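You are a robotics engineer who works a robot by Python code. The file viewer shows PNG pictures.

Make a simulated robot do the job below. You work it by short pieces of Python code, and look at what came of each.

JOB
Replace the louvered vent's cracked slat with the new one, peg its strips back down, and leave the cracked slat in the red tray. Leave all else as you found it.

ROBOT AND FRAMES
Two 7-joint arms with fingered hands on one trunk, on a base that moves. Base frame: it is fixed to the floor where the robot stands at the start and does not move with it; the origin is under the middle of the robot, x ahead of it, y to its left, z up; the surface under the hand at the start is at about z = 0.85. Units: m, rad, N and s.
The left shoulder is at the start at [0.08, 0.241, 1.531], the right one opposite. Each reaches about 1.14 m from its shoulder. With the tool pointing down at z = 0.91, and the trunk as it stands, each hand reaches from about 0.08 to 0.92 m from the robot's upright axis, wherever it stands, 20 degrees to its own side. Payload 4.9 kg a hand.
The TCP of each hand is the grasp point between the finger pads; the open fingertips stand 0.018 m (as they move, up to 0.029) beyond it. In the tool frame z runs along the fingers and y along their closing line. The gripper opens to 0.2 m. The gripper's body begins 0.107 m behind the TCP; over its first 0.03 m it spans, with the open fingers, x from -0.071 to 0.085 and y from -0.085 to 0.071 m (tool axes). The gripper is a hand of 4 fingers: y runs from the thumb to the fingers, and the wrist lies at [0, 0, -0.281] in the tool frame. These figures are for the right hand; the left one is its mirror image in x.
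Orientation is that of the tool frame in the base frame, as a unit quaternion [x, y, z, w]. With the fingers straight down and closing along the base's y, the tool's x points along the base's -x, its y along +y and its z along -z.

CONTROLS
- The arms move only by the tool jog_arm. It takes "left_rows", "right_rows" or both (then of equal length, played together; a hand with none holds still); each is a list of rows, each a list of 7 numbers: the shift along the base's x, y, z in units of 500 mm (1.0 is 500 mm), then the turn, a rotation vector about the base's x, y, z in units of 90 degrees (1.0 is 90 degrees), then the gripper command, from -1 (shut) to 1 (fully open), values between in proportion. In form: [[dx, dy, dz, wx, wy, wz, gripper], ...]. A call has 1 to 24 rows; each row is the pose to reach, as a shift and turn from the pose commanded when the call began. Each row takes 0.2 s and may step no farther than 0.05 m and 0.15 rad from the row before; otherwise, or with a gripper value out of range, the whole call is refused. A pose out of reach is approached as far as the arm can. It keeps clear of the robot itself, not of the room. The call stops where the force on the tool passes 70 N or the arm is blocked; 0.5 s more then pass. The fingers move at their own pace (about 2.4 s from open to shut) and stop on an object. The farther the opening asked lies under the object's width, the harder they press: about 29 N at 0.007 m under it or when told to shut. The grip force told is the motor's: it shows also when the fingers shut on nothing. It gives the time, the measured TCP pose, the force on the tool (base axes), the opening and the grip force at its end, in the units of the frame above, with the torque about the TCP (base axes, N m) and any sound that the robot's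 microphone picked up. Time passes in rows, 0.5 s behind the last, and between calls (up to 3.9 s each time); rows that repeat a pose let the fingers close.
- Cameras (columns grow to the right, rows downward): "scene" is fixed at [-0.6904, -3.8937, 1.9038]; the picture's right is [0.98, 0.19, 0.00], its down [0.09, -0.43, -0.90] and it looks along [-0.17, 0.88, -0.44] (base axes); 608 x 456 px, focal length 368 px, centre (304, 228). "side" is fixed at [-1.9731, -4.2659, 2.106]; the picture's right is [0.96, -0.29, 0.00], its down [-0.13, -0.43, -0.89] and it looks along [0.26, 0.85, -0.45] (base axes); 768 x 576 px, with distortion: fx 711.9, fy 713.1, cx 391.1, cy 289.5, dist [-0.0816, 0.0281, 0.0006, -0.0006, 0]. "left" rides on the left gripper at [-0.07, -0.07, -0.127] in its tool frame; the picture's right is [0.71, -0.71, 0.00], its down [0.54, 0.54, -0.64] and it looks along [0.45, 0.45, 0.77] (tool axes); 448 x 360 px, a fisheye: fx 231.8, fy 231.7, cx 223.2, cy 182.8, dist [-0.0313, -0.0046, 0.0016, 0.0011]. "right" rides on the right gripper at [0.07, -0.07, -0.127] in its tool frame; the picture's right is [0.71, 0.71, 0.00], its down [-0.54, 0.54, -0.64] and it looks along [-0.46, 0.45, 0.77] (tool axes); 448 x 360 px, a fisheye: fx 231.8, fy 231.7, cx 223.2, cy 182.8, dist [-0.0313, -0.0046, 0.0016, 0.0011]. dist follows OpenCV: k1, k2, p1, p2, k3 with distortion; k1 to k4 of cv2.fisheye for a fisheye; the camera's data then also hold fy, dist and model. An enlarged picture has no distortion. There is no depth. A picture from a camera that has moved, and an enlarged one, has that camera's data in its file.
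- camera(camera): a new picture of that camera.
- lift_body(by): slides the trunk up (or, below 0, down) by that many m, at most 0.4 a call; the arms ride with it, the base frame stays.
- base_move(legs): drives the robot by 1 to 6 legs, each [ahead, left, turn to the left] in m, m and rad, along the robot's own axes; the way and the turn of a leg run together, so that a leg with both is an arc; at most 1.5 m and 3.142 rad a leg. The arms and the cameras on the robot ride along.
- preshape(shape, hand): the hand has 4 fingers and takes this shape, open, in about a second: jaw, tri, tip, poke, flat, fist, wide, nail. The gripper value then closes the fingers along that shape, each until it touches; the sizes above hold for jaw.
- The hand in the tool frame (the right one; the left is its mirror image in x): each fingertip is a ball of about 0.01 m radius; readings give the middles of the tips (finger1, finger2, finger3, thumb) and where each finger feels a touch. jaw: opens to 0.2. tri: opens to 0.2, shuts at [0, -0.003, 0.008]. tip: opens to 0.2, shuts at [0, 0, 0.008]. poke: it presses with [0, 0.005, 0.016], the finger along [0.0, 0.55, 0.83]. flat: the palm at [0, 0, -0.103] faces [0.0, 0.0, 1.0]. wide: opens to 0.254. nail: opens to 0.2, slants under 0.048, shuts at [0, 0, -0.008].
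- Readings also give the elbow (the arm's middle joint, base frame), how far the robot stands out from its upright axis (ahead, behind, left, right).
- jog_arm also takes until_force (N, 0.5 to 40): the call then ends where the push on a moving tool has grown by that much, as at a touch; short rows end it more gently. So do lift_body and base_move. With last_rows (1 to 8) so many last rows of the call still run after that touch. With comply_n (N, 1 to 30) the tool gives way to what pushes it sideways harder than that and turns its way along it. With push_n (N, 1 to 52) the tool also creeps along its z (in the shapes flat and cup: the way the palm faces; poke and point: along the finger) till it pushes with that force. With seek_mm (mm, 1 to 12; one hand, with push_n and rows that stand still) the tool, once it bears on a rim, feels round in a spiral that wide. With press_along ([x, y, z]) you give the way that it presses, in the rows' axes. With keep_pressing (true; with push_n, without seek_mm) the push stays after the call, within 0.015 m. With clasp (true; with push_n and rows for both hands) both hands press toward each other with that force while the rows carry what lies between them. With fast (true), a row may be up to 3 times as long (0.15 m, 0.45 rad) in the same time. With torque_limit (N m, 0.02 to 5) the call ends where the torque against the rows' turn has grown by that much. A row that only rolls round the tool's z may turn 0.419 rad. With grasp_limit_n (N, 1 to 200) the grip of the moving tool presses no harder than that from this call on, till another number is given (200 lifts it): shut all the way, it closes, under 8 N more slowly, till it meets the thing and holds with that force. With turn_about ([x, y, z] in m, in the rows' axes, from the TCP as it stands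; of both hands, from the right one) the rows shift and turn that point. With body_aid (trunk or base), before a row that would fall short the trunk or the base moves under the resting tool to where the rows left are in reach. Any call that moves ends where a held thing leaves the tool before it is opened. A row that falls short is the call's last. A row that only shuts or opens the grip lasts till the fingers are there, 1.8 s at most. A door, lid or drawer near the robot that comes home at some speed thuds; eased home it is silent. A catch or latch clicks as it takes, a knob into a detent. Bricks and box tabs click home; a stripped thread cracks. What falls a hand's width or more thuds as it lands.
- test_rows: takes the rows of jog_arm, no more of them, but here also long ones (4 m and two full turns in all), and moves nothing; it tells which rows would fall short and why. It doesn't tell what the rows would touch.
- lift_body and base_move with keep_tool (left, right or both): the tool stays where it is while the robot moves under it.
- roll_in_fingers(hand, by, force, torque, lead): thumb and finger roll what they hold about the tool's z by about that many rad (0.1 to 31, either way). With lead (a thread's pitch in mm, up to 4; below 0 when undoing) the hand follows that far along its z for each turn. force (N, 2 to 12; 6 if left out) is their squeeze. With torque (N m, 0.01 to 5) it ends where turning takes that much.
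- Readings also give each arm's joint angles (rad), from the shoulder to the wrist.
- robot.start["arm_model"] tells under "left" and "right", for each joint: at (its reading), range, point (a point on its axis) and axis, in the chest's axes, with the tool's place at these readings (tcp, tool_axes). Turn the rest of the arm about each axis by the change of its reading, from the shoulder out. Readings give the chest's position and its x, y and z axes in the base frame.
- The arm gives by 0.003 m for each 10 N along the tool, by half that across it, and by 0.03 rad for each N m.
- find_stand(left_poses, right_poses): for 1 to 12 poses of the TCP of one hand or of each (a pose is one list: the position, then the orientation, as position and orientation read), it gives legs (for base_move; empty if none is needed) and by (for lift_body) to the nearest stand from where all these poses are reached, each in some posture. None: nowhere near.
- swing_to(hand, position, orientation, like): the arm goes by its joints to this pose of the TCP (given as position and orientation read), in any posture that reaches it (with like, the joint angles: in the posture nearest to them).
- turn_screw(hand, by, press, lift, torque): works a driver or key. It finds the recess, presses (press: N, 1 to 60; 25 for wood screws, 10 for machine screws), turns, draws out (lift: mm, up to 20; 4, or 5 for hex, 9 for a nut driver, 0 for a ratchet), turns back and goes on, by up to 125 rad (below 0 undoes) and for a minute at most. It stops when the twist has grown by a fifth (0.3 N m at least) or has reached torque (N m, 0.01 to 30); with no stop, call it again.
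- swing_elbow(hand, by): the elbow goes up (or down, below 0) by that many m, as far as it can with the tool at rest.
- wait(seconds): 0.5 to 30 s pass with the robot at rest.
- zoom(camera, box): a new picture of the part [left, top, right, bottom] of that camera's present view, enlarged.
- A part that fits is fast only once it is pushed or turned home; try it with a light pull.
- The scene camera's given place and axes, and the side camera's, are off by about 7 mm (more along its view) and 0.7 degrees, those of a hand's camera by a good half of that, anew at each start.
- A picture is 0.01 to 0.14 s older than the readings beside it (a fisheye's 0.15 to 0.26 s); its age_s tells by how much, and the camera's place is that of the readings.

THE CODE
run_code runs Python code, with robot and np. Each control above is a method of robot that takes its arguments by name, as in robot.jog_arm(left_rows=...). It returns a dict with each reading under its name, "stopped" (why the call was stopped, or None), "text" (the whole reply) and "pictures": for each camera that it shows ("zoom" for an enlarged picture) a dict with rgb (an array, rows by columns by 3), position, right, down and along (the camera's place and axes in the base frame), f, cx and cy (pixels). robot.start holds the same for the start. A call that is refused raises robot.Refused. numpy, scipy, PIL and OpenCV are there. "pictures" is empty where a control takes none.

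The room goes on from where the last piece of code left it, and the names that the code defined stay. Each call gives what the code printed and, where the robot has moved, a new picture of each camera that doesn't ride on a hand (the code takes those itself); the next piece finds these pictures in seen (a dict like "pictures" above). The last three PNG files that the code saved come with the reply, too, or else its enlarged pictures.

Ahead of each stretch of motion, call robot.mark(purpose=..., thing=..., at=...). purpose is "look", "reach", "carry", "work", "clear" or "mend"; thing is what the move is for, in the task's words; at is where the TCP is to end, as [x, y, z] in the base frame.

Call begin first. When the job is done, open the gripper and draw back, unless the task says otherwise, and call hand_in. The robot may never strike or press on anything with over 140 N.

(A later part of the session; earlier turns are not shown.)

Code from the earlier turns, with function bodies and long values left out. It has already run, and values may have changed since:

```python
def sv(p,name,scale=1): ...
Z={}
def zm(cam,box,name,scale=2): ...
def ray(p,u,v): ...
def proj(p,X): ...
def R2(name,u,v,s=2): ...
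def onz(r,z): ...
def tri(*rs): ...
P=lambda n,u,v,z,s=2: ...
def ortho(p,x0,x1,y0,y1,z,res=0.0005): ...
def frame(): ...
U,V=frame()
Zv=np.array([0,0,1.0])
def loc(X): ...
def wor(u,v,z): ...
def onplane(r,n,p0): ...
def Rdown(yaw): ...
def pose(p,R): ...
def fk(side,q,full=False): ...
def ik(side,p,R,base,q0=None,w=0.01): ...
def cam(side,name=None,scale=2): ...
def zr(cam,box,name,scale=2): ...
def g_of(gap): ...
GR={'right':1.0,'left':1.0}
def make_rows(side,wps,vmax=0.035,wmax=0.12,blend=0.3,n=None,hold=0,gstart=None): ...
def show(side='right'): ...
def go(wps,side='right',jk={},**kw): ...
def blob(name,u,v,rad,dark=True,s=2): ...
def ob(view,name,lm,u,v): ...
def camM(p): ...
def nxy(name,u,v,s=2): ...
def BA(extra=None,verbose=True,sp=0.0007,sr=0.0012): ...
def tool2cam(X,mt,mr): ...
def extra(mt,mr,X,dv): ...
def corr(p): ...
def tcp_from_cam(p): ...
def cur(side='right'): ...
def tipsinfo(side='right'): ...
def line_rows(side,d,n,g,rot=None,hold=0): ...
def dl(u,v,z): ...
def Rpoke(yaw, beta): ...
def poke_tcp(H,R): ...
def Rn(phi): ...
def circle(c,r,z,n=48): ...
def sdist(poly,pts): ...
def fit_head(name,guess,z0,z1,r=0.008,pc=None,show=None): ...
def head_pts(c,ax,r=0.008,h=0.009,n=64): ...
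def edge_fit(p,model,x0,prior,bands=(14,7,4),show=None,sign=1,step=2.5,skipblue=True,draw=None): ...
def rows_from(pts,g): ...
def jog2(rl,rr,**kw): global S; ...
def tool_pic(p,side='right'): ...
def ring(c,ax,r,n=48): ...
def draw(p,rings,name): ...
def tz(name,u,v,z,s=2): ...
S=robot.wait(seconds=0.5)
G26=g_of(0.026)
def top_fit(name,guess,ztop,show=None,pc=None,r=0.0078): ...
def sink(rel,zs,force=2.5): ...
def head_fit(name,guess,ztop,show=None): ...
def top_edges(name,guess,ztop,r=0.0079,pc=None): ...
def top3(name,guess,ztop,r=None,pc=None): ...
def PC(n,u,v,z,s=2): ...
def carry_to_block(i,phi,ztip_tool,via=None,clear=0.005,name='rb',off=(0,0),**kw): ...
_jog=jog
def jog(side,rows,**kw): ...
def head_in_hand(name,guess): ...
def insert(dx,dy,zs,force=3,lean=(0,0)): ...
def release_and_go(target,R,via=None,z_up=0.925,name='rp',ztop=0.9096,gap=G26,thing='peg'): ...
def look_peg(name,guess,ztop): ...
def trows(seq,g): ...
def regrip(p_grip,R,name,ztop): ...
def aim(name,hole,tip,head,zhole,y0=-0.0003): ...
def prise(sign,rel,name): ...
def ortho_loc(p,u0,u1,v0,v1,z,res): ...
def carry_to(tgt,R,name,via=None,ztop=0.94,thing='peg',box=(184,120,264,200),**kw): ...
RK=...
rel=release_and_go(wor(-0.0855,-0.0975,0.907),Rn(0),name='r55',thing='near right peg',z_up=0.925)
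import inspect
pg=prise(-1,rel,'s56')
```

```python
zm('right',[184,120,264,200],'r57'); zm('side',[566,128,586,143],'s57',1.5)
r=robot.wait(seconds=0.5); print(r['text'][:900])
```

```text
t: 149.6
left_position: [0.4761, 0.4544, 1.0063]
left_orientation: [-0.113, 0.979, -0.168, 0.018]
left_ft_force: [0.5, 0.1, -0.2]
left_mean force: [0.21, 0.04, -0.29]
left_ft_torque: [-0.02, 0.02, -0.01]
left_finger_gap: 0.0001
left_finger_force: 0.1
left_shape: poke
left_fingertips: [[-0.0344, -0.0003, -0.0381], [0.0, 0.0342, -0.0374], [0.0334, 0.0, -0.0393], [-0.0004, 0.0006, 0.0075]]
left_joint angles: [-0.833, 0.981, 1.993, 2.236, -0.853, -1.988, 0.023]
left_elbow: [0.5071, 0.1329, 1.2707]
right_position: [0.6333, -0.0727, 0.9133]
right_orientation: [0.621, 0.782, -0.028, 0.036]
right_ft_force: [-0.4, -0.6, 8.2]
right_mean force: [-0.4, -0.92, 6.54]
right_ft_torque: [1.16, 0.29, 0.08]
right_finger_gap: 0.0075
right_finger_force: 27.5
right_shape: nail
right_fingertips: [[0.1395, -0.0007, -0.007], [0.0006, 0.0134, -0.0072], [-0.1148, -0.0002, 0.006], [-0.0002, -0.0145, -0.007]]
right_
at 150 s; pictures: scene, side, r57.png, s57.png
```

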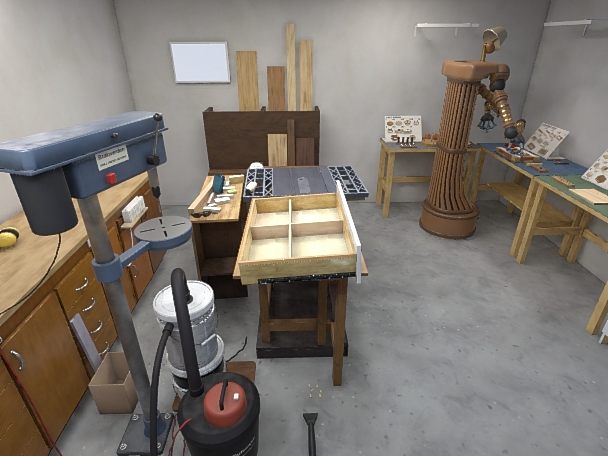

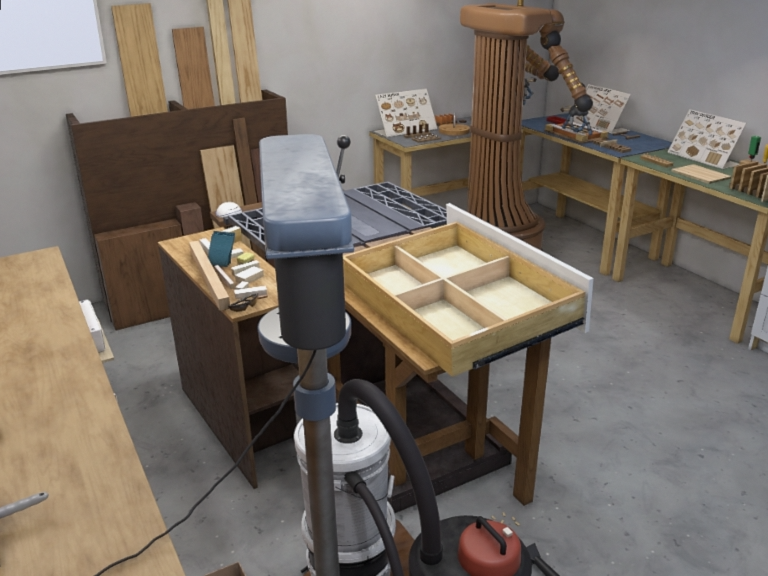

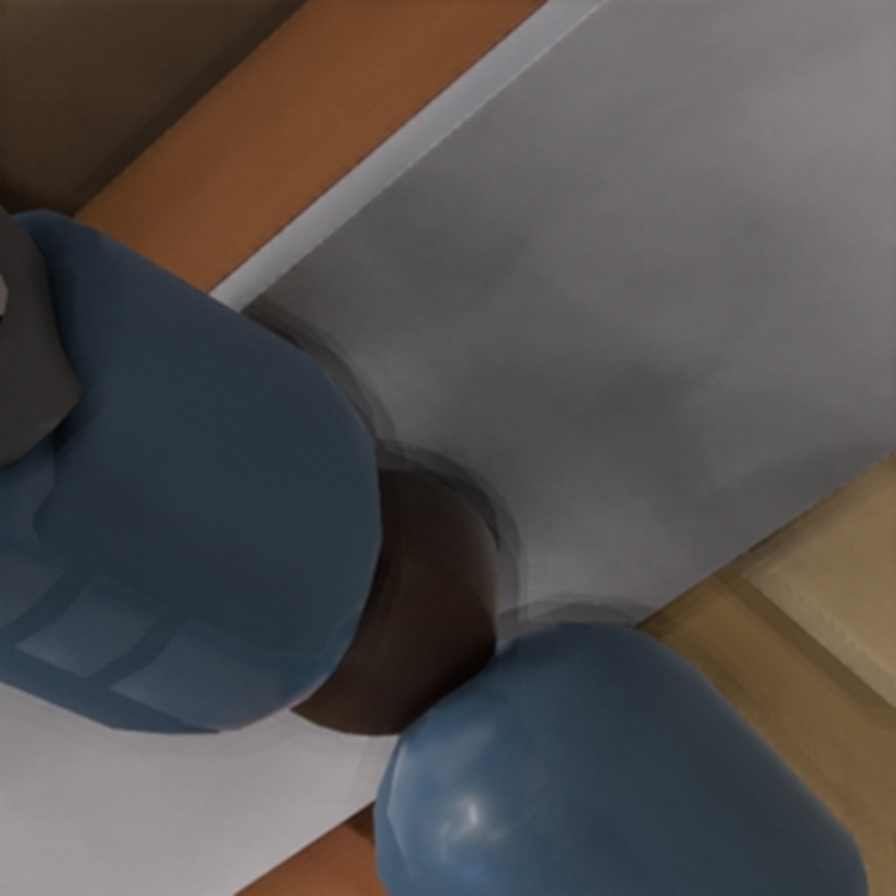

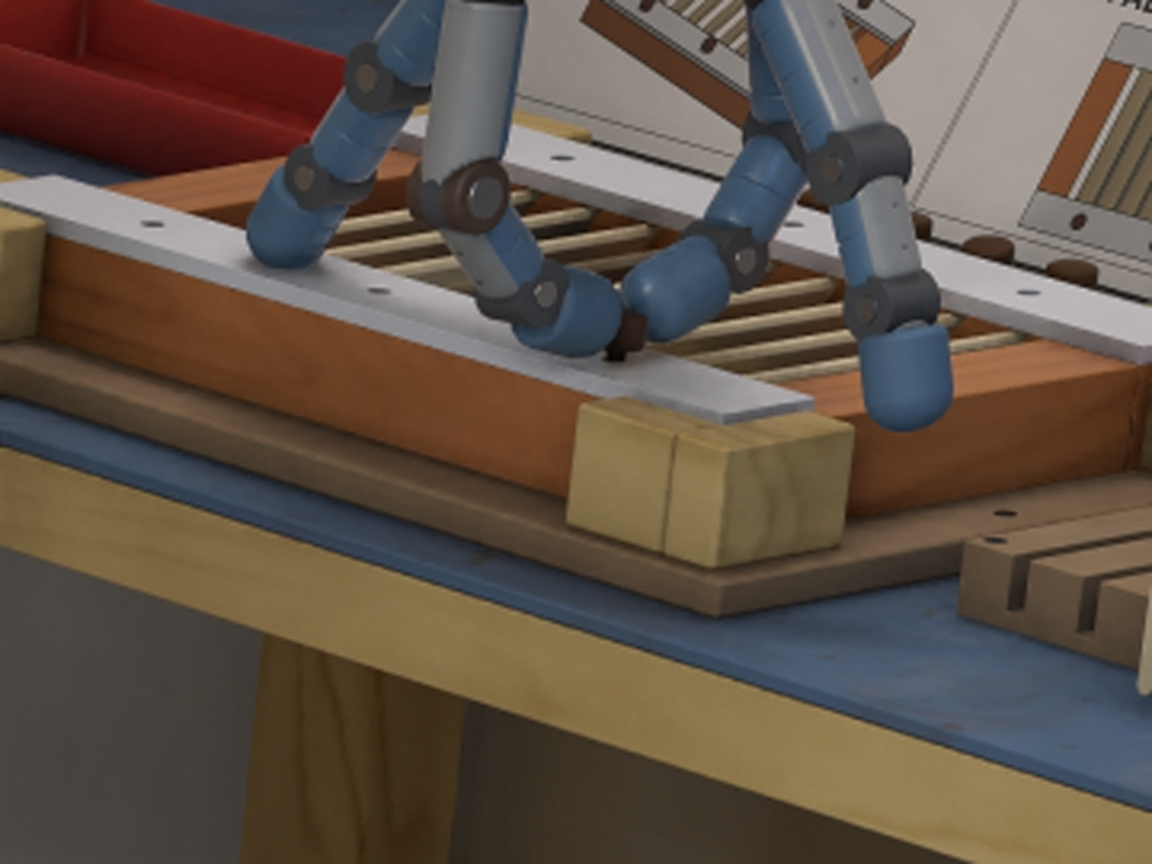

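```python
import cv2
from PIL import Image
names=[k for k,v in Z.items() if np.linalg.norm(np.array(v['position'])-np.array(Z['s57']['position']))<0.01]
print(names)
def warp_to(src,dst):
    a=Z[src]; b=Z[dst]
    def KR(p): 
        K=np.array([[p['f'],0,p['cx']],[0,p['f'],p['cy']],[0,0,1.]]); R=np.array([p['right'],p['down'],p['along']]); return K@R
    H=KR(b)@np.linalg.inv(KR(a)); h,w=b['rgb'].shape[:2]
    return cv2.warpPerspective(a['rgb'],H,(w,h),flags=cv2.INTER_CUBIC)
ims=[]
for k in names:
    w=warp_to(k,'s57'); c=w[230:420,340:620]
    if c.min(axis=2).mean()>20 and (c.sum(axis=2)==0).mean()<0.05: ims.append((k,c))
print([k for k,_ in ims])
sel=[ims[0],ims[len(ims)//2],ims[-3],ims[-1]]
t=[cv2.resize(c,None,fx=2,fy=2,interpolation=cv2.INTER_CUBIC) for k,c in sel]
Image.fromarray(np.vstack([np.hstack(t[:2]),np.hstack(t[2:])])).save('cmp.png'); print([k for k,_ in sel])
```

```text
['s_a', 's_b', 's_c', 's2', 's3', 's4', 's5', 's6', 's7', 's8', 's9', 's10', 's10b', 's11', 's12', 's13', 's14', 's17', 's18', 's19', 's28', 's29', 's30', 's31', 's32', 's36', 's37', 's38', 's39', 's40', 's42', 's45', 's46', 's47', 's48', 's50', 's51', 's54', 's55', 's56', 's57']
['s_a', 's_c', 's3', 's4', 's6', 's7', 's8', 's9', 's10', 's13', 's14', 's17', 's18', 's19', 's28', 's29', 's30', 's31', 's32', 's45', 's46', 's47', 's48', 's50', 's51', 's56', 's57']
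['s_a', 's19', 's51', 's57']
at 150 s; pictures: cmp.png
```

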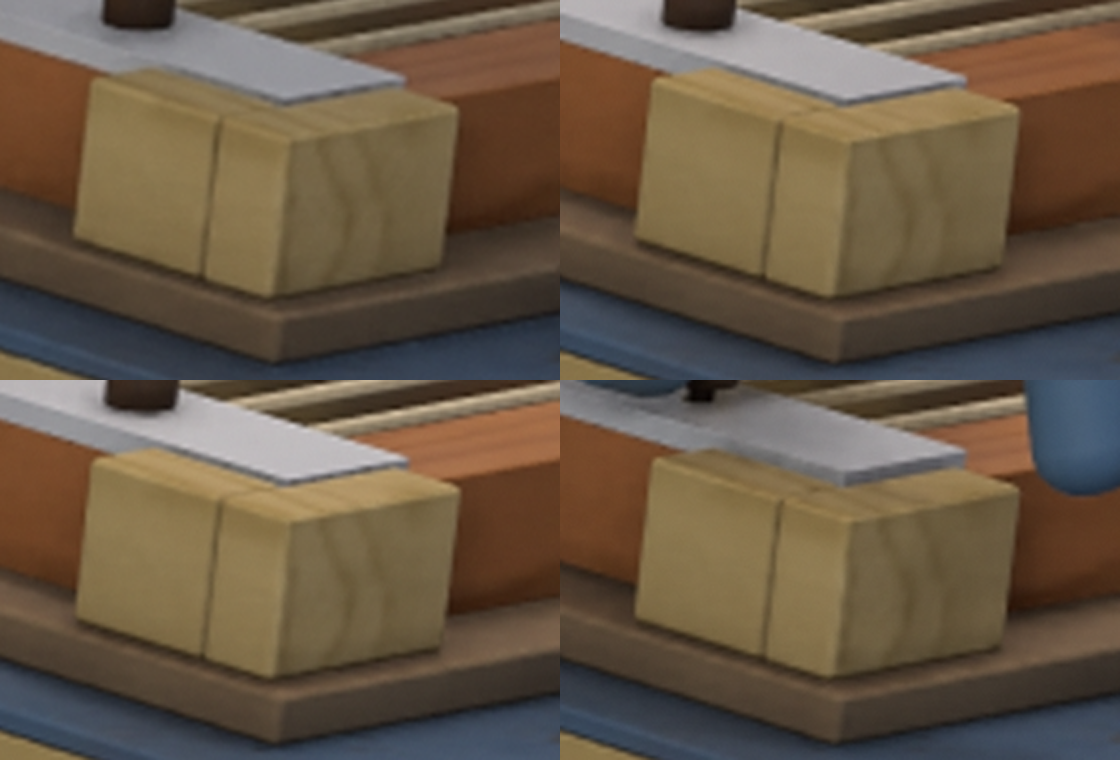

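```python
seq=[(Zv*0.001,-0.014),(Zv*0.0025,-0.028),(Zv*0.004,-0.039),(Zv*0.004,-0.039)]
_jog('right',trows(seq,-1.0)); tipsinfo(); print(S['right_ft_torque'])
zm('side',[566,128,586,143],'s58',1.5)
```

```text
t 150.5 | stop None | cmd [-0.0854 -0.0964  0.9144] read [-0.0841 -0.0953  0.9172] avg [-0.0842 -0.0966  0.9183] zax [ 0.005 -0.128] yaw -90.12 F [-1.   0.3  9.4] gap 0.0075 gf 27.5
  tips [[0.1389, -0.0005, -0.007], [-0.0001, 0.0134, -0.0078], [-0.1148, -0.0002, 0.006], [-0.0002, -0.0145, -0.007]] {'right_touch': [[0.1403, -0.0008, 0.0008], [0.0, 0.0079, 0.001], None, [-0.0001, -0.0082, 0.0011]]}
[1.36, 0.35, 0.15]
at 150 s; pictures: scene, side, s58.png
```

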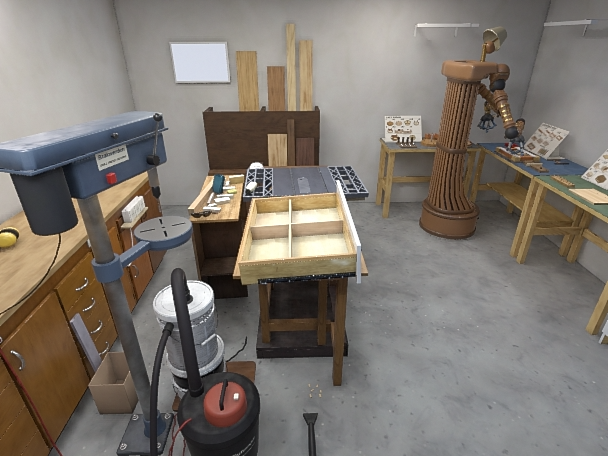

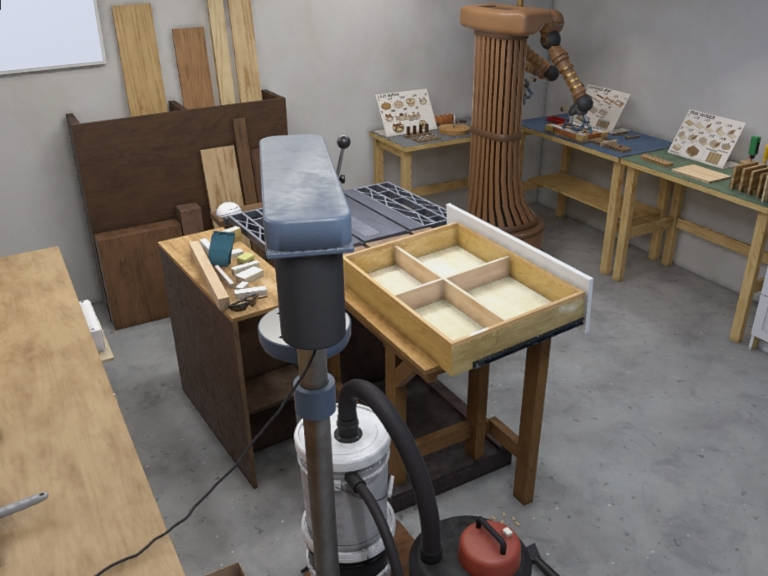

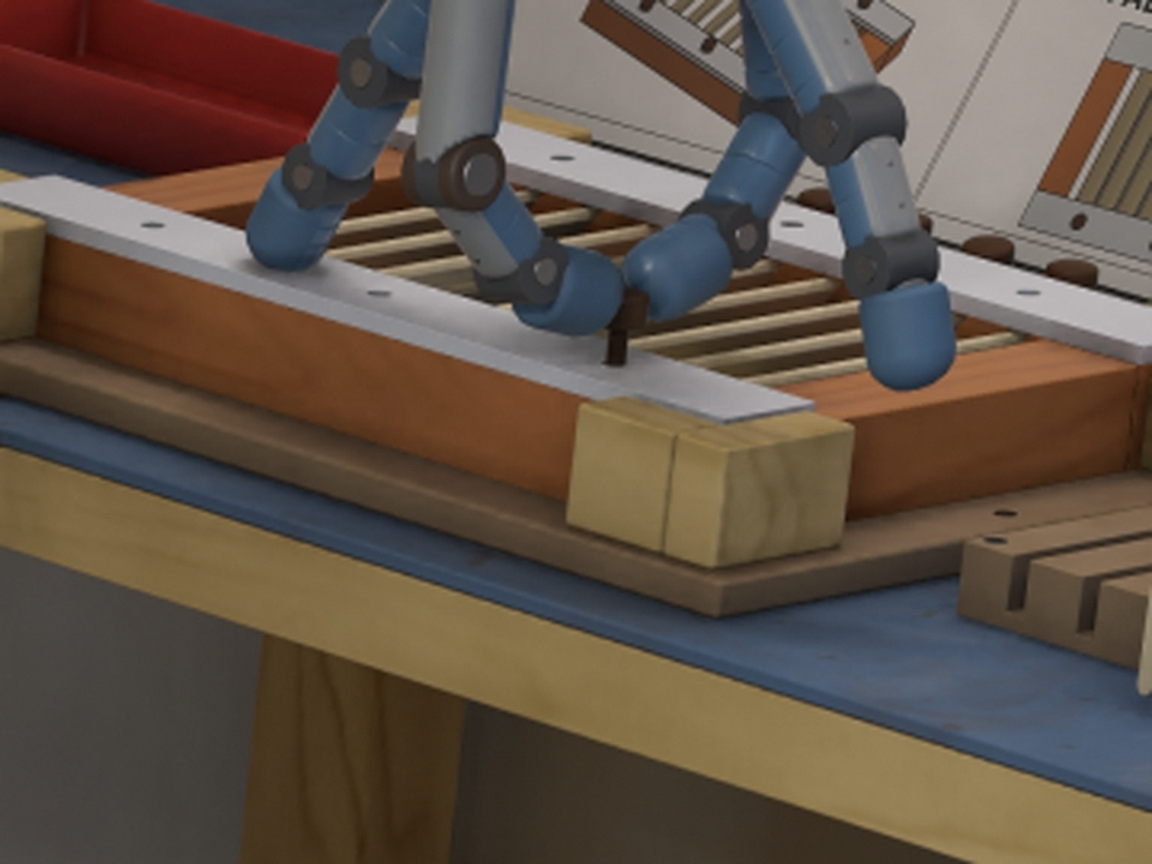

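```python
p,R=cur(); th=(Rn(0)*R.inv()).as_rotvec()@U; print(th)
jog('right',trows([(Zv*.003,th*.2),(Zv*.008,th*.45),(Zv*.015,th*.7),(Zv*.023,th)],-1.0),grasp_limit_n=20); tipsinfo()
carry_to(RK[1]+Zv*0.027,Rn(-45),'r59',via=[(wor(-0.075,-0.14,0.948),Rn(-5)),(wor(-0.02,-0.40,0.945),Rn(-40))],grasp_limit_n=11)
zm('side',[596,130,632,157],'s59',1.5)
```

```text
0.1799406463944921
t 152.3 | stop None | cmd [-0.0854 -0.0964  0.9374] read [-0.0843 -0.0987  0.935 ] avg [-0.0841 -0.0992  0.9358] zax [ 0.006 -0.001] yaw -90.09 F [ 0.7 -0.2  0. ] gap 0.0074 gf 20.2
  tips [[0.1271, -0.0008, 0.0018], [-0.0012, 0.0137, -0.0074], [-0.1148, -0.0002, 0.006], [-0.0004, -0.0139, -0.0083]] {'right_touch': [None, [-0.0023, 0.0085, 0.0005], None, [0.0001, -0.0076, 0.0001]]}
t 156.4 | stop None | cmd [-0.005  -0.4696  0.899 ] read [-0.0059 -0.4698  0.8982] avg [-0.0062 -0.4702  0.8995] zax [-0.003  0.004] yaw -45.16 F [-0.1  1.  -0.2] gap 0.0082 gf 10.4
  tips [[0.1271, -0.0008, 0.0018], [0.001, 0.0138, -0.0071], [-0.1148, -0.0002, 0.006], [-0.0004, -0.0139, -0.0083]] {'left_mean force': [-0.02, -0.25, 0.08], 'right_mean force': [0.28, -0.14, -0.03], 'right_touch': [None, [0.0001, 0.0079, 0.0013], None, [-0.0003, -0.0072, -0.0007]]}
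at 156 s; pictures: scene, side, r59.png, s59.png
```

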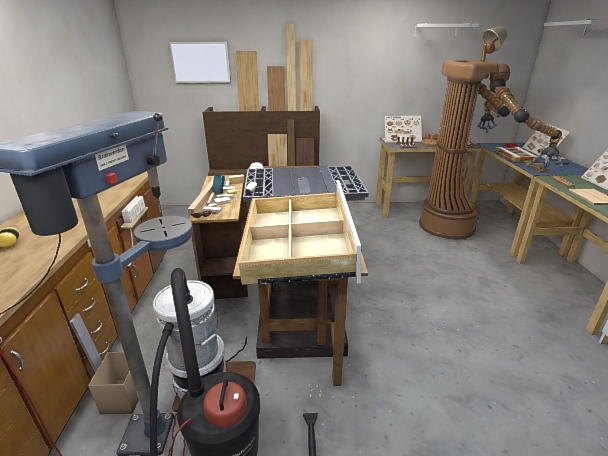

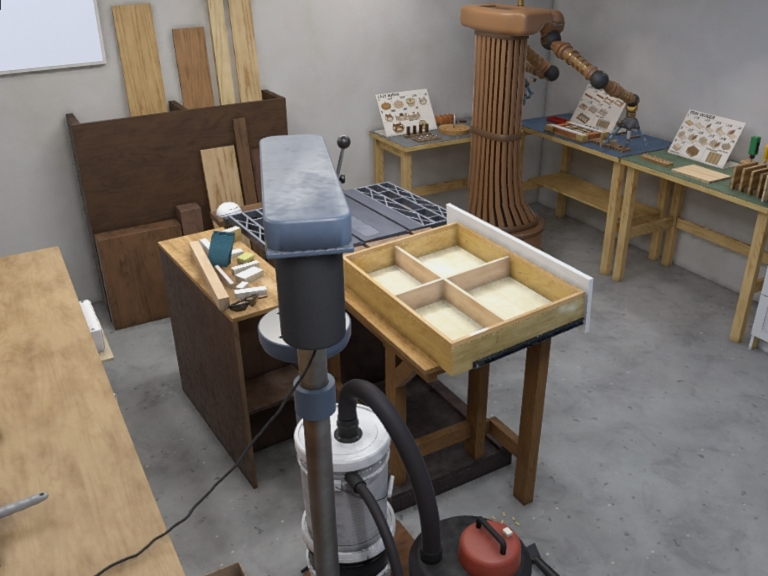

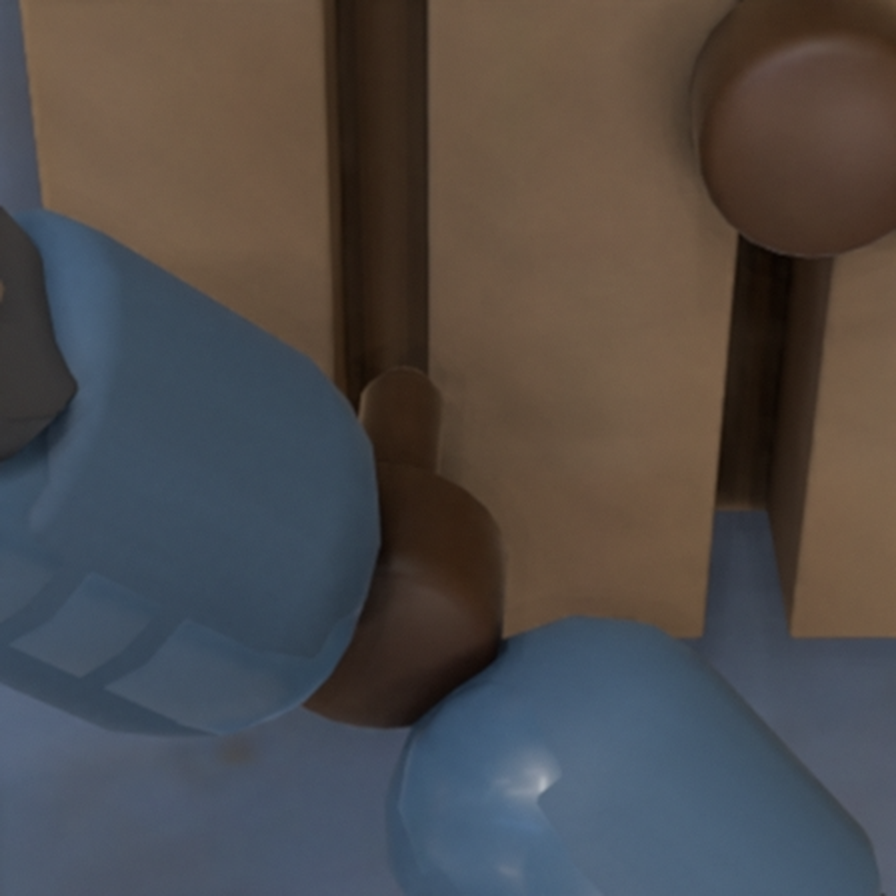

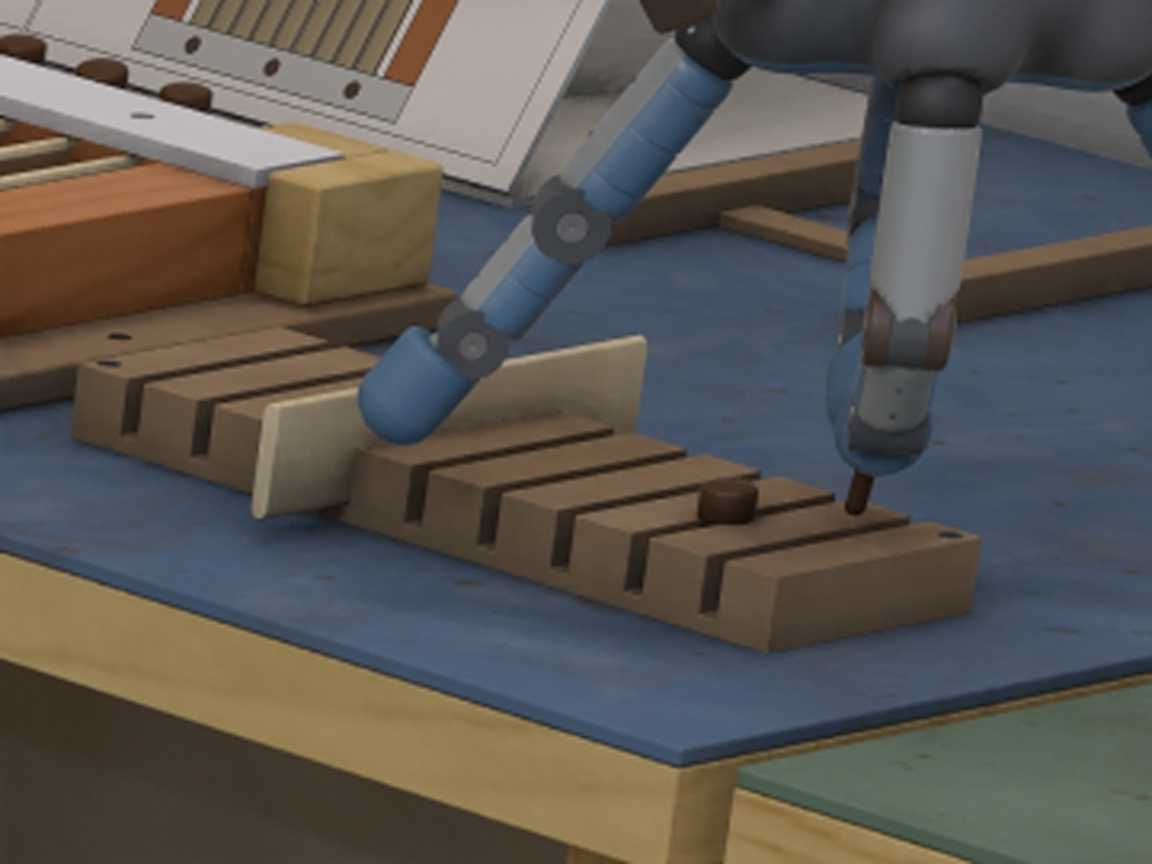

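```python
d,lean,clear=aim('r59',(382,400),(401,400),(403,645),0.0275)
R=cur()[1]
print(d,lean,clear, 'shift local',[R.apply(d*[1,1,0])@U,R.apply(d*[1,1,0])@V],'lean local',[R.apply(lean*[1,1,0])@U,R.apply(lean*[1,1,0])@V])
```

```text
head [ 0.0033 -0.0003 -0.0057] tip [ 0.0048 -0.0023  0.0181] hole [-0.0007  0.0009  0.0275]
[-0.0054  0.0032  0.0094] [ 0.0015 -0.002   0.0238] 0.009380209308260477 shift local [np.float64(0.006110455196735446), np.float64(-0.001536547321134322)] lean local [np.float64(-0.0024523602106490128), np.float64(-0.00037884647284238104)]
at 156 s; pictures: none, as the robot has not moved
```

```python
R=cur()[1]; dt=R.inv().apply(-0.0015*V)
robot.mark(purpose='carry',thing='peg',at=list(RK[1]+Zv*0.006))
r=insert(dt[0],dt[1],[0.002,0.005,0.009,0.013,0.017,0.020,0.022],force=2.5); tipsinfo()
zm('side',[608,138,632,156],'s60',1.5)
```

```text
t 158.2 | stop stopped in row 7 (right hand): the force on the tool changed by as much as was asked; the commanded pose now lies on the row's line, as far along as the tool got | cmd [-0.0056 -0.4714  0.8773] read [-0.006  -0.4707  0.8826] avg [-0.0052 -0.4712  0.8831] zax [-0.003  0.004] yaw -45.16 F [0.2 0.8 0. ] gap 0.0081 gf 11.4
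  tips [[0.1271, -0.0008, 0.0018], [-0.0015, 0.0149, -0.0087], [-0.1148, -0.0002, 0.006], [-0.0004, -0.0139, -0.0083]] {'right_touch': [None, [-0.0016, 0.0074, 0.002], None, [0.0002, -0.0079, 0.0001]]}
at 158 s; pictures: scene, side, s60.png
```

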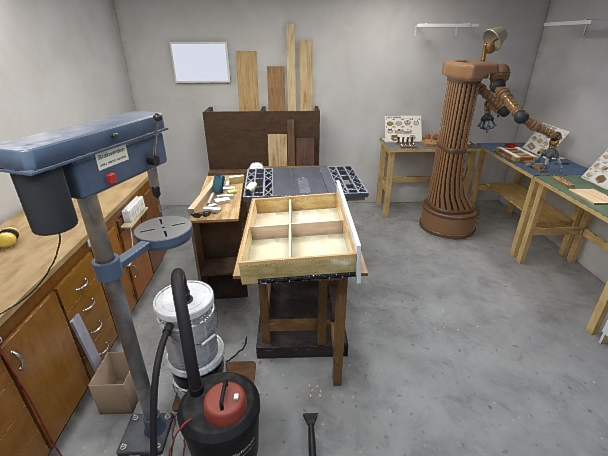

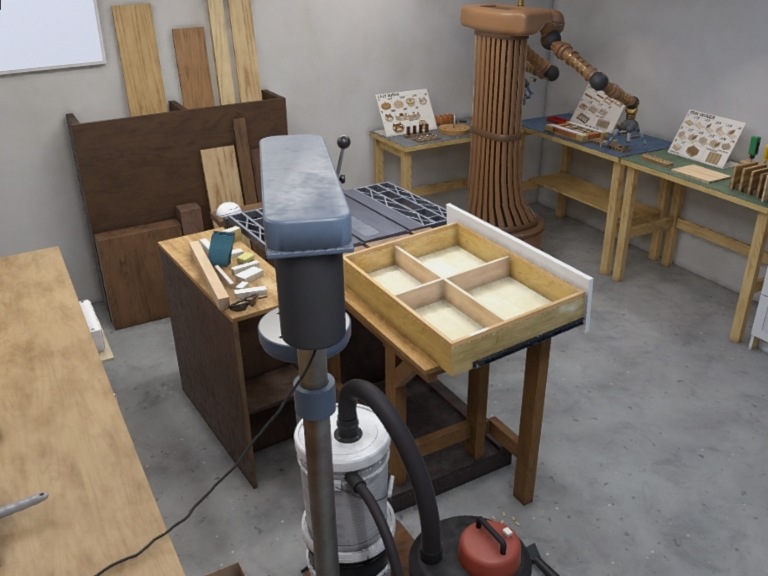

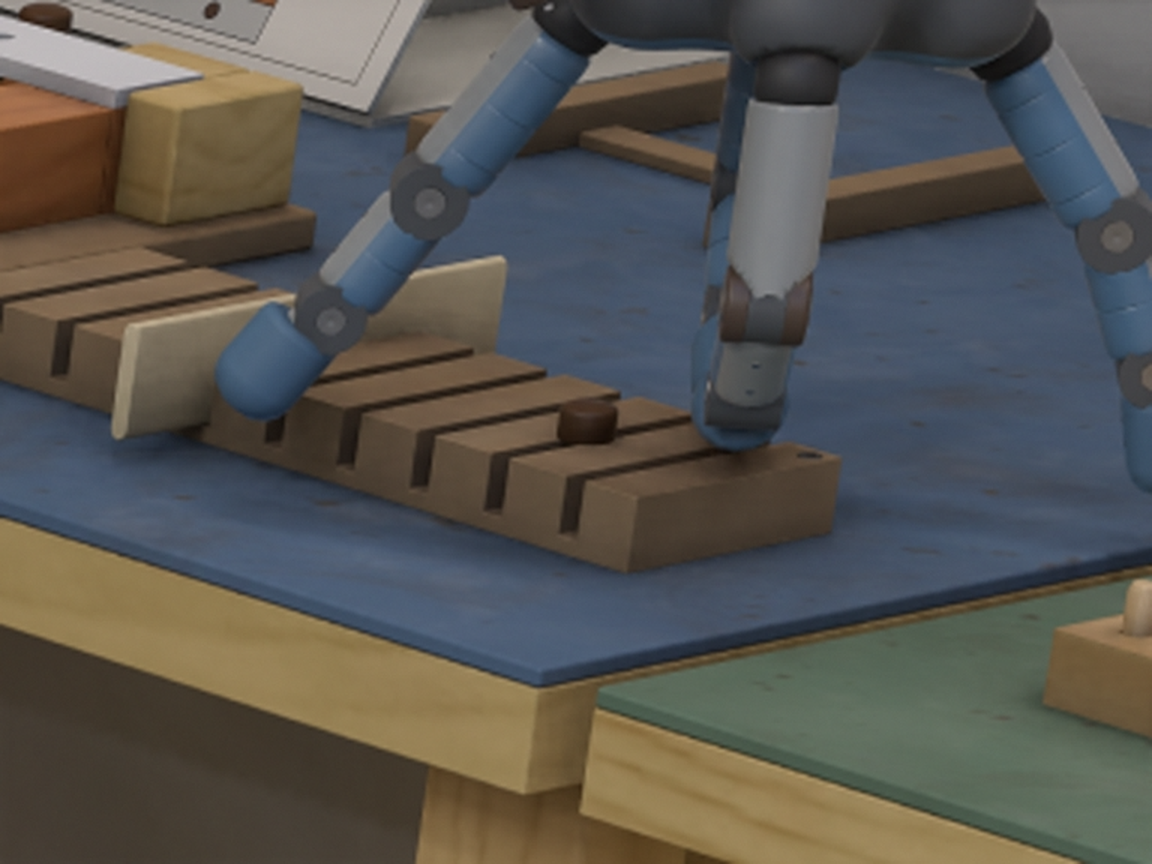

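```python
zm('right',[184,120,264,200],'r60'); print(loc(cur()[0]))
```

```text
[-0.0052 -0.4712  0.8831]
at 158 s; pictures: r60.png
```

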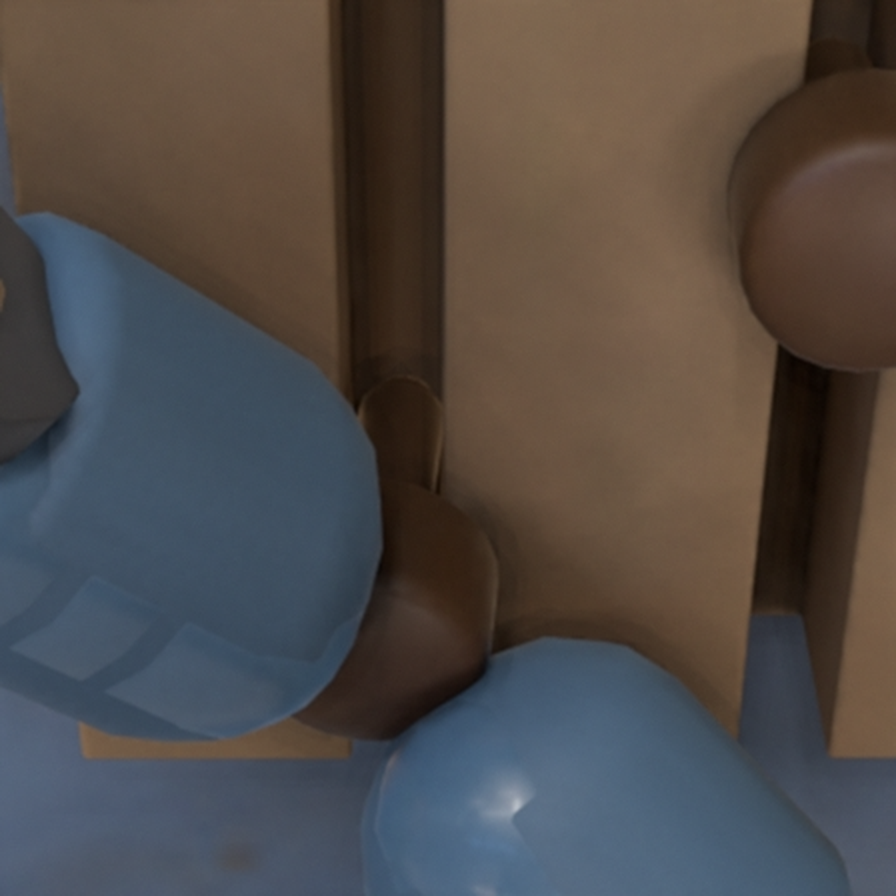

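```python
r=insert(0,0,[0.002,0.004,0.006],force=3.0); tipsinfo()
print(robot.start['left_position'],robot.start['left_orientation'],robot.start['left_joint angles'],robot.start['left_elbow'])
print(S['right_joint angles'],[ (j['range']) for j in robot.start['arm_model']['right']['joints']] if 'joints' in robot.start['arm_model']['right'] else robot.start['arm_model']['right'])
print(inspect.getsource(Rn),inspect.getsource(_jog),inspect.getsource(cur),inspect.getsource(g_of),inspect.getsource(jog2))
```

```text
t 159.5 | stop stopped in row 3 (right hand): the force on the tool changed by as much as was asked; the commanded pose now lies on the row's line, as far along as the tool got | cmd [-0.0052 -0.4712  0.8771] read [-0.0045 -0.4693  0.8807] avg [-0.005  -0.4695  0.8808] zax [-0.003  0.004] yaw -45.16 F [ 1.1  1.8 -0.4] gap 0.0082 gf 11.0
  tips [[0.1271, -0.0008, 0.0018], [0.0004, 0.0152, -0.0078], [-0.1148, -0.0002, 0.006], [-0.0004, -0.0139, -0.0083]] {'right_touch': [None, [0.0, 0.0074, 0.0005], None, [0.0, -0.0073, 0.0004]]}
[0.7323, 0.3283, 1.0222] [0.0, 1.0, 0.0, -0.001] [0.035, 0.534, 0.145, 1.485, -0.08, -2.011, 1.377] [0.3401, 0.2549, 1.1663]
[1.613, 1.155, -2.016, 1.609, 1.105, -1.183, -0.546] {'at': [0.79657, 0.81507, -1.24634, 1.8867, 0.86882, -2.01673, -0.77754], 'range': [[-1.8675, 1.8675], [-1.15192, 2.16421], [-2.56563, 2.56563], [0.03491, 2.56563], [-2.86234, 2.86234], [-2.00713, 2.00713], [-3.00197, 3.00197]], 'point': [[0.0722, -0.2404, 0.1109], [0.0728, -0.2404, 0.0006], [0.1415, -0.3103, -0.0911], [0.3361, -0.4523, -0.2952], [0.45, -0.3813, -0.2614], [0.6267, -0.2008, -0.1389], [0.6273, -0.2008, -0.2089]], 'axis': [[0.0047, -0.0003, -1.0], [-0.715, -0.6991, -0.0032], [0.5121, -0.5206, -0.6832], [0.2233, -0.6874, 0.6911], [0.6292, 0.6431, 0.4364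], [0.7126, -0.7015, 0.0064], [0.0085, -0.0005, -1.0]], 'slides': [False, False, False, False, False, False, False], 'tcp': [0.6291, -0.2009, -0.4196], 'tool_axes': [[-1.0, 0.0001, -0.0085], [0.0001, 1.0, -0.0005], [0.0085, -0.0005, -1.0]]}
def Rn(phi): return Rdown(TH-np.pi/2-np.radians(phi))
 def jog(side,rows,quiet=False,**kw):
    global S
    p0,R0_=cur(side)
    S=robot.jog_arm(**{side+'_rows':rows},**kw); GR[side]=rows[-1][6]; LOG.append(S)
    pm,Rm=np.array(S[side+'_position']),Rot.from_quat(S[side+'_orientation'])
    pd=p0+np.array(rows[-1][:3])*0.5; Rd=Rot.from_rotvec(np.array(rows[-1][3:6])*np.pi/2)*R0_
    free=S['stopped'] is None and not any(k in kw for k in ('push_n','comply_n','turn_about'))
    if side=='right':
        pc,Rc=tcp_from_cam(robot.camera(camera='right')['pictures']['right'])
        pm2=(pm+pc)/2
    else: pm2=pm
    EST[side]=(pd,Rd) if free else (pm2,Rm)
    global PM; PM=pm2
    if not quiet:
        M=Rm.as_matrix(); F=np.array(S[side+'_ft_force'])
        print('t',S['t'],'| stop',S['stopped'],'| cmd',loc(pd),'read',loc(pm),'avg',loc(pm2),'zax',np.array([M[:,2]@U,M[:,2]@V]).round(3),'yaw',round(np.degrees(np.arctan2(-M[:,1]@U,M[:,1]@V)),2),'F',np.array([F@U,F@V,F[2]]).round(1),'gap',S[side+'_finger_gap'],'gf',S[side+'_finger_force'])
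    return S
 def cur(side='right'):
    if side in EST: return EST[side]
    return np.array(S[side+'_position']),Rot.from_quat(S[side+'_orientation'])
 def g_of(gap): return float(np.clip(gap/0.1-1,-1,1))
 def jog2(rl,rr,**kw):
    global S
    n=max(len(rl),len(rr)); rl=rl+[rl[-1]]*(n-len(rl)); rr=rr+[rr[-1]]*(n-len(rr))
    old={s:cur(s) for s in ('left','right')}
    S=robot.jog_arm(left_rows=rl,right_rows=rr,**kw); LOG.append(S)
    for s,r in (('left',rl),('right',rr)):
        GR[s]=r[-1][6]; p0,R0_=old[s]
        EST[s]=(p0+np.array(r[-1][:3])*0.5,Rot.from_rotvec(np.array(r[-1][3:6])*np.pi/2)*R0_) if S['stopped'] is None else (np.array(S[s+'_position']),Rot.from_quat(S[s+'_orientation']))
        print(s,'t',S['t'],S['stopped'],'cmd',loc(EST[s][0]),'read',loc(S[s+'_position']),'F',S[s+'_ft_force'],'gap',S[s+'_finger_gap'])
at 159 s; pictures: scene, side
```

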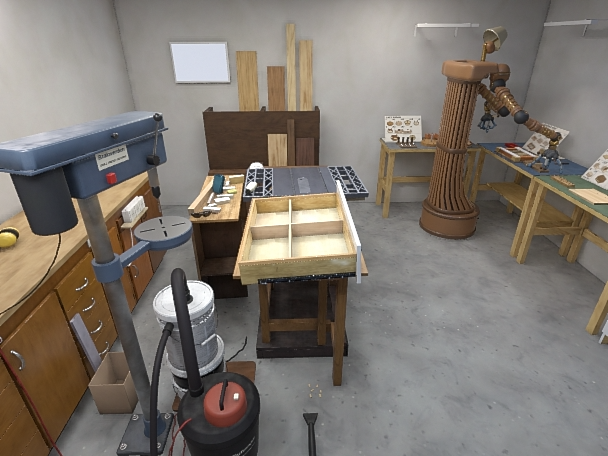

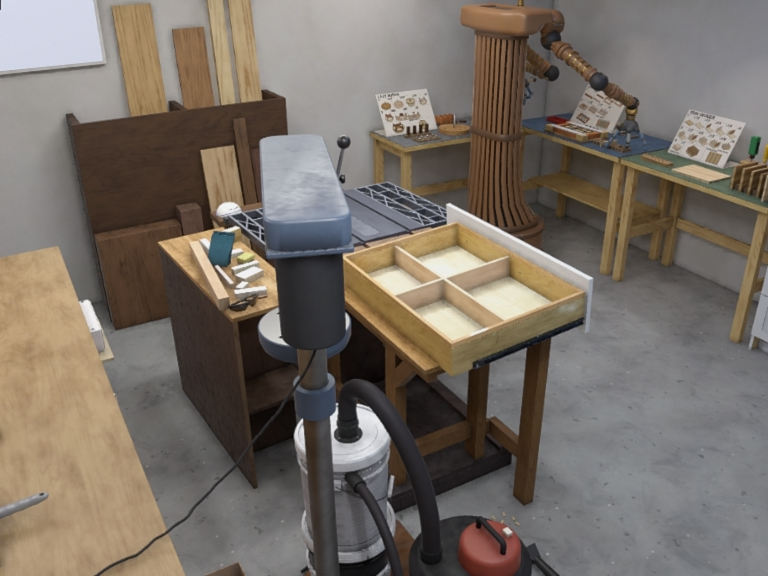

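```python
G40=g_of(0.040)
robot.mark(purpose='clear',thing='peg',at=list(cur()[0]+Zv*0.04))
jog('right',rows_from([np.zeros(3)],G26),quiet=True)
NS=wor(-0.0866,0.0035,0.8995); FS=wor(0.080,0.0025,0.8995)
robot.mark(purpose='reach',thing='near strip',at=list(NS))
p,R=cur(); up=p.copy(); up[2]=0.92
rows=make_rows('right',[(up,R,G26),(wor(-0.03,-0.38,0.935),Rn(-35),G40),(wor(-0.082,-0.04,0.935),Rn(12),G40),(NS+Zv*0.016,Rn(15),G40)],vmax=0.036)
fin=list(rows[-1]); fin[2]-=0.003/0.5; rows+=[fin]*3
print(len(rows),robot.test_rows(right_rows=rows)['text'])
jog('right',rows); tipsinfo()
cam('right','r61'); zm('right',[164,100,284,220],'r61z'); zm('side',[562,118,602,148],'s61',1.5)
```

```text
19 every row is in reach
right fingertips at the last pose, as now bent (base frame): [[0.613, 0.168, 0.923], [0.631, 0.023, 0.919], [0.604, -0.121, 0.924], [0.586, 0.024, 0.919]]
t 164.9 | stop None | cmd [-0.0866  0.0035  0.9125] read [-0.0883  0.0026  0.9126] avg [-0.0875  0.0021  0.9129] zax [0. 0.] yaw -104.62 F [ 0.3  0.5 -0.2] gap 0.0386 gf 0.1
  tips [[0.1457, 0.0003, -0.0135], [-0.0001, 0.0281, -0.0086], [-0.146, 0.0004, -0.0128], [-0.0008, -0.0304, -0.0082]] {'left_mean force': [-0.18, -0.05, 0.02], 'right_mean force': [0.03, -0.21, -0.37]}
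at 165 s; pictures: scene, side, r61.png, r61z.png, s61.png
```

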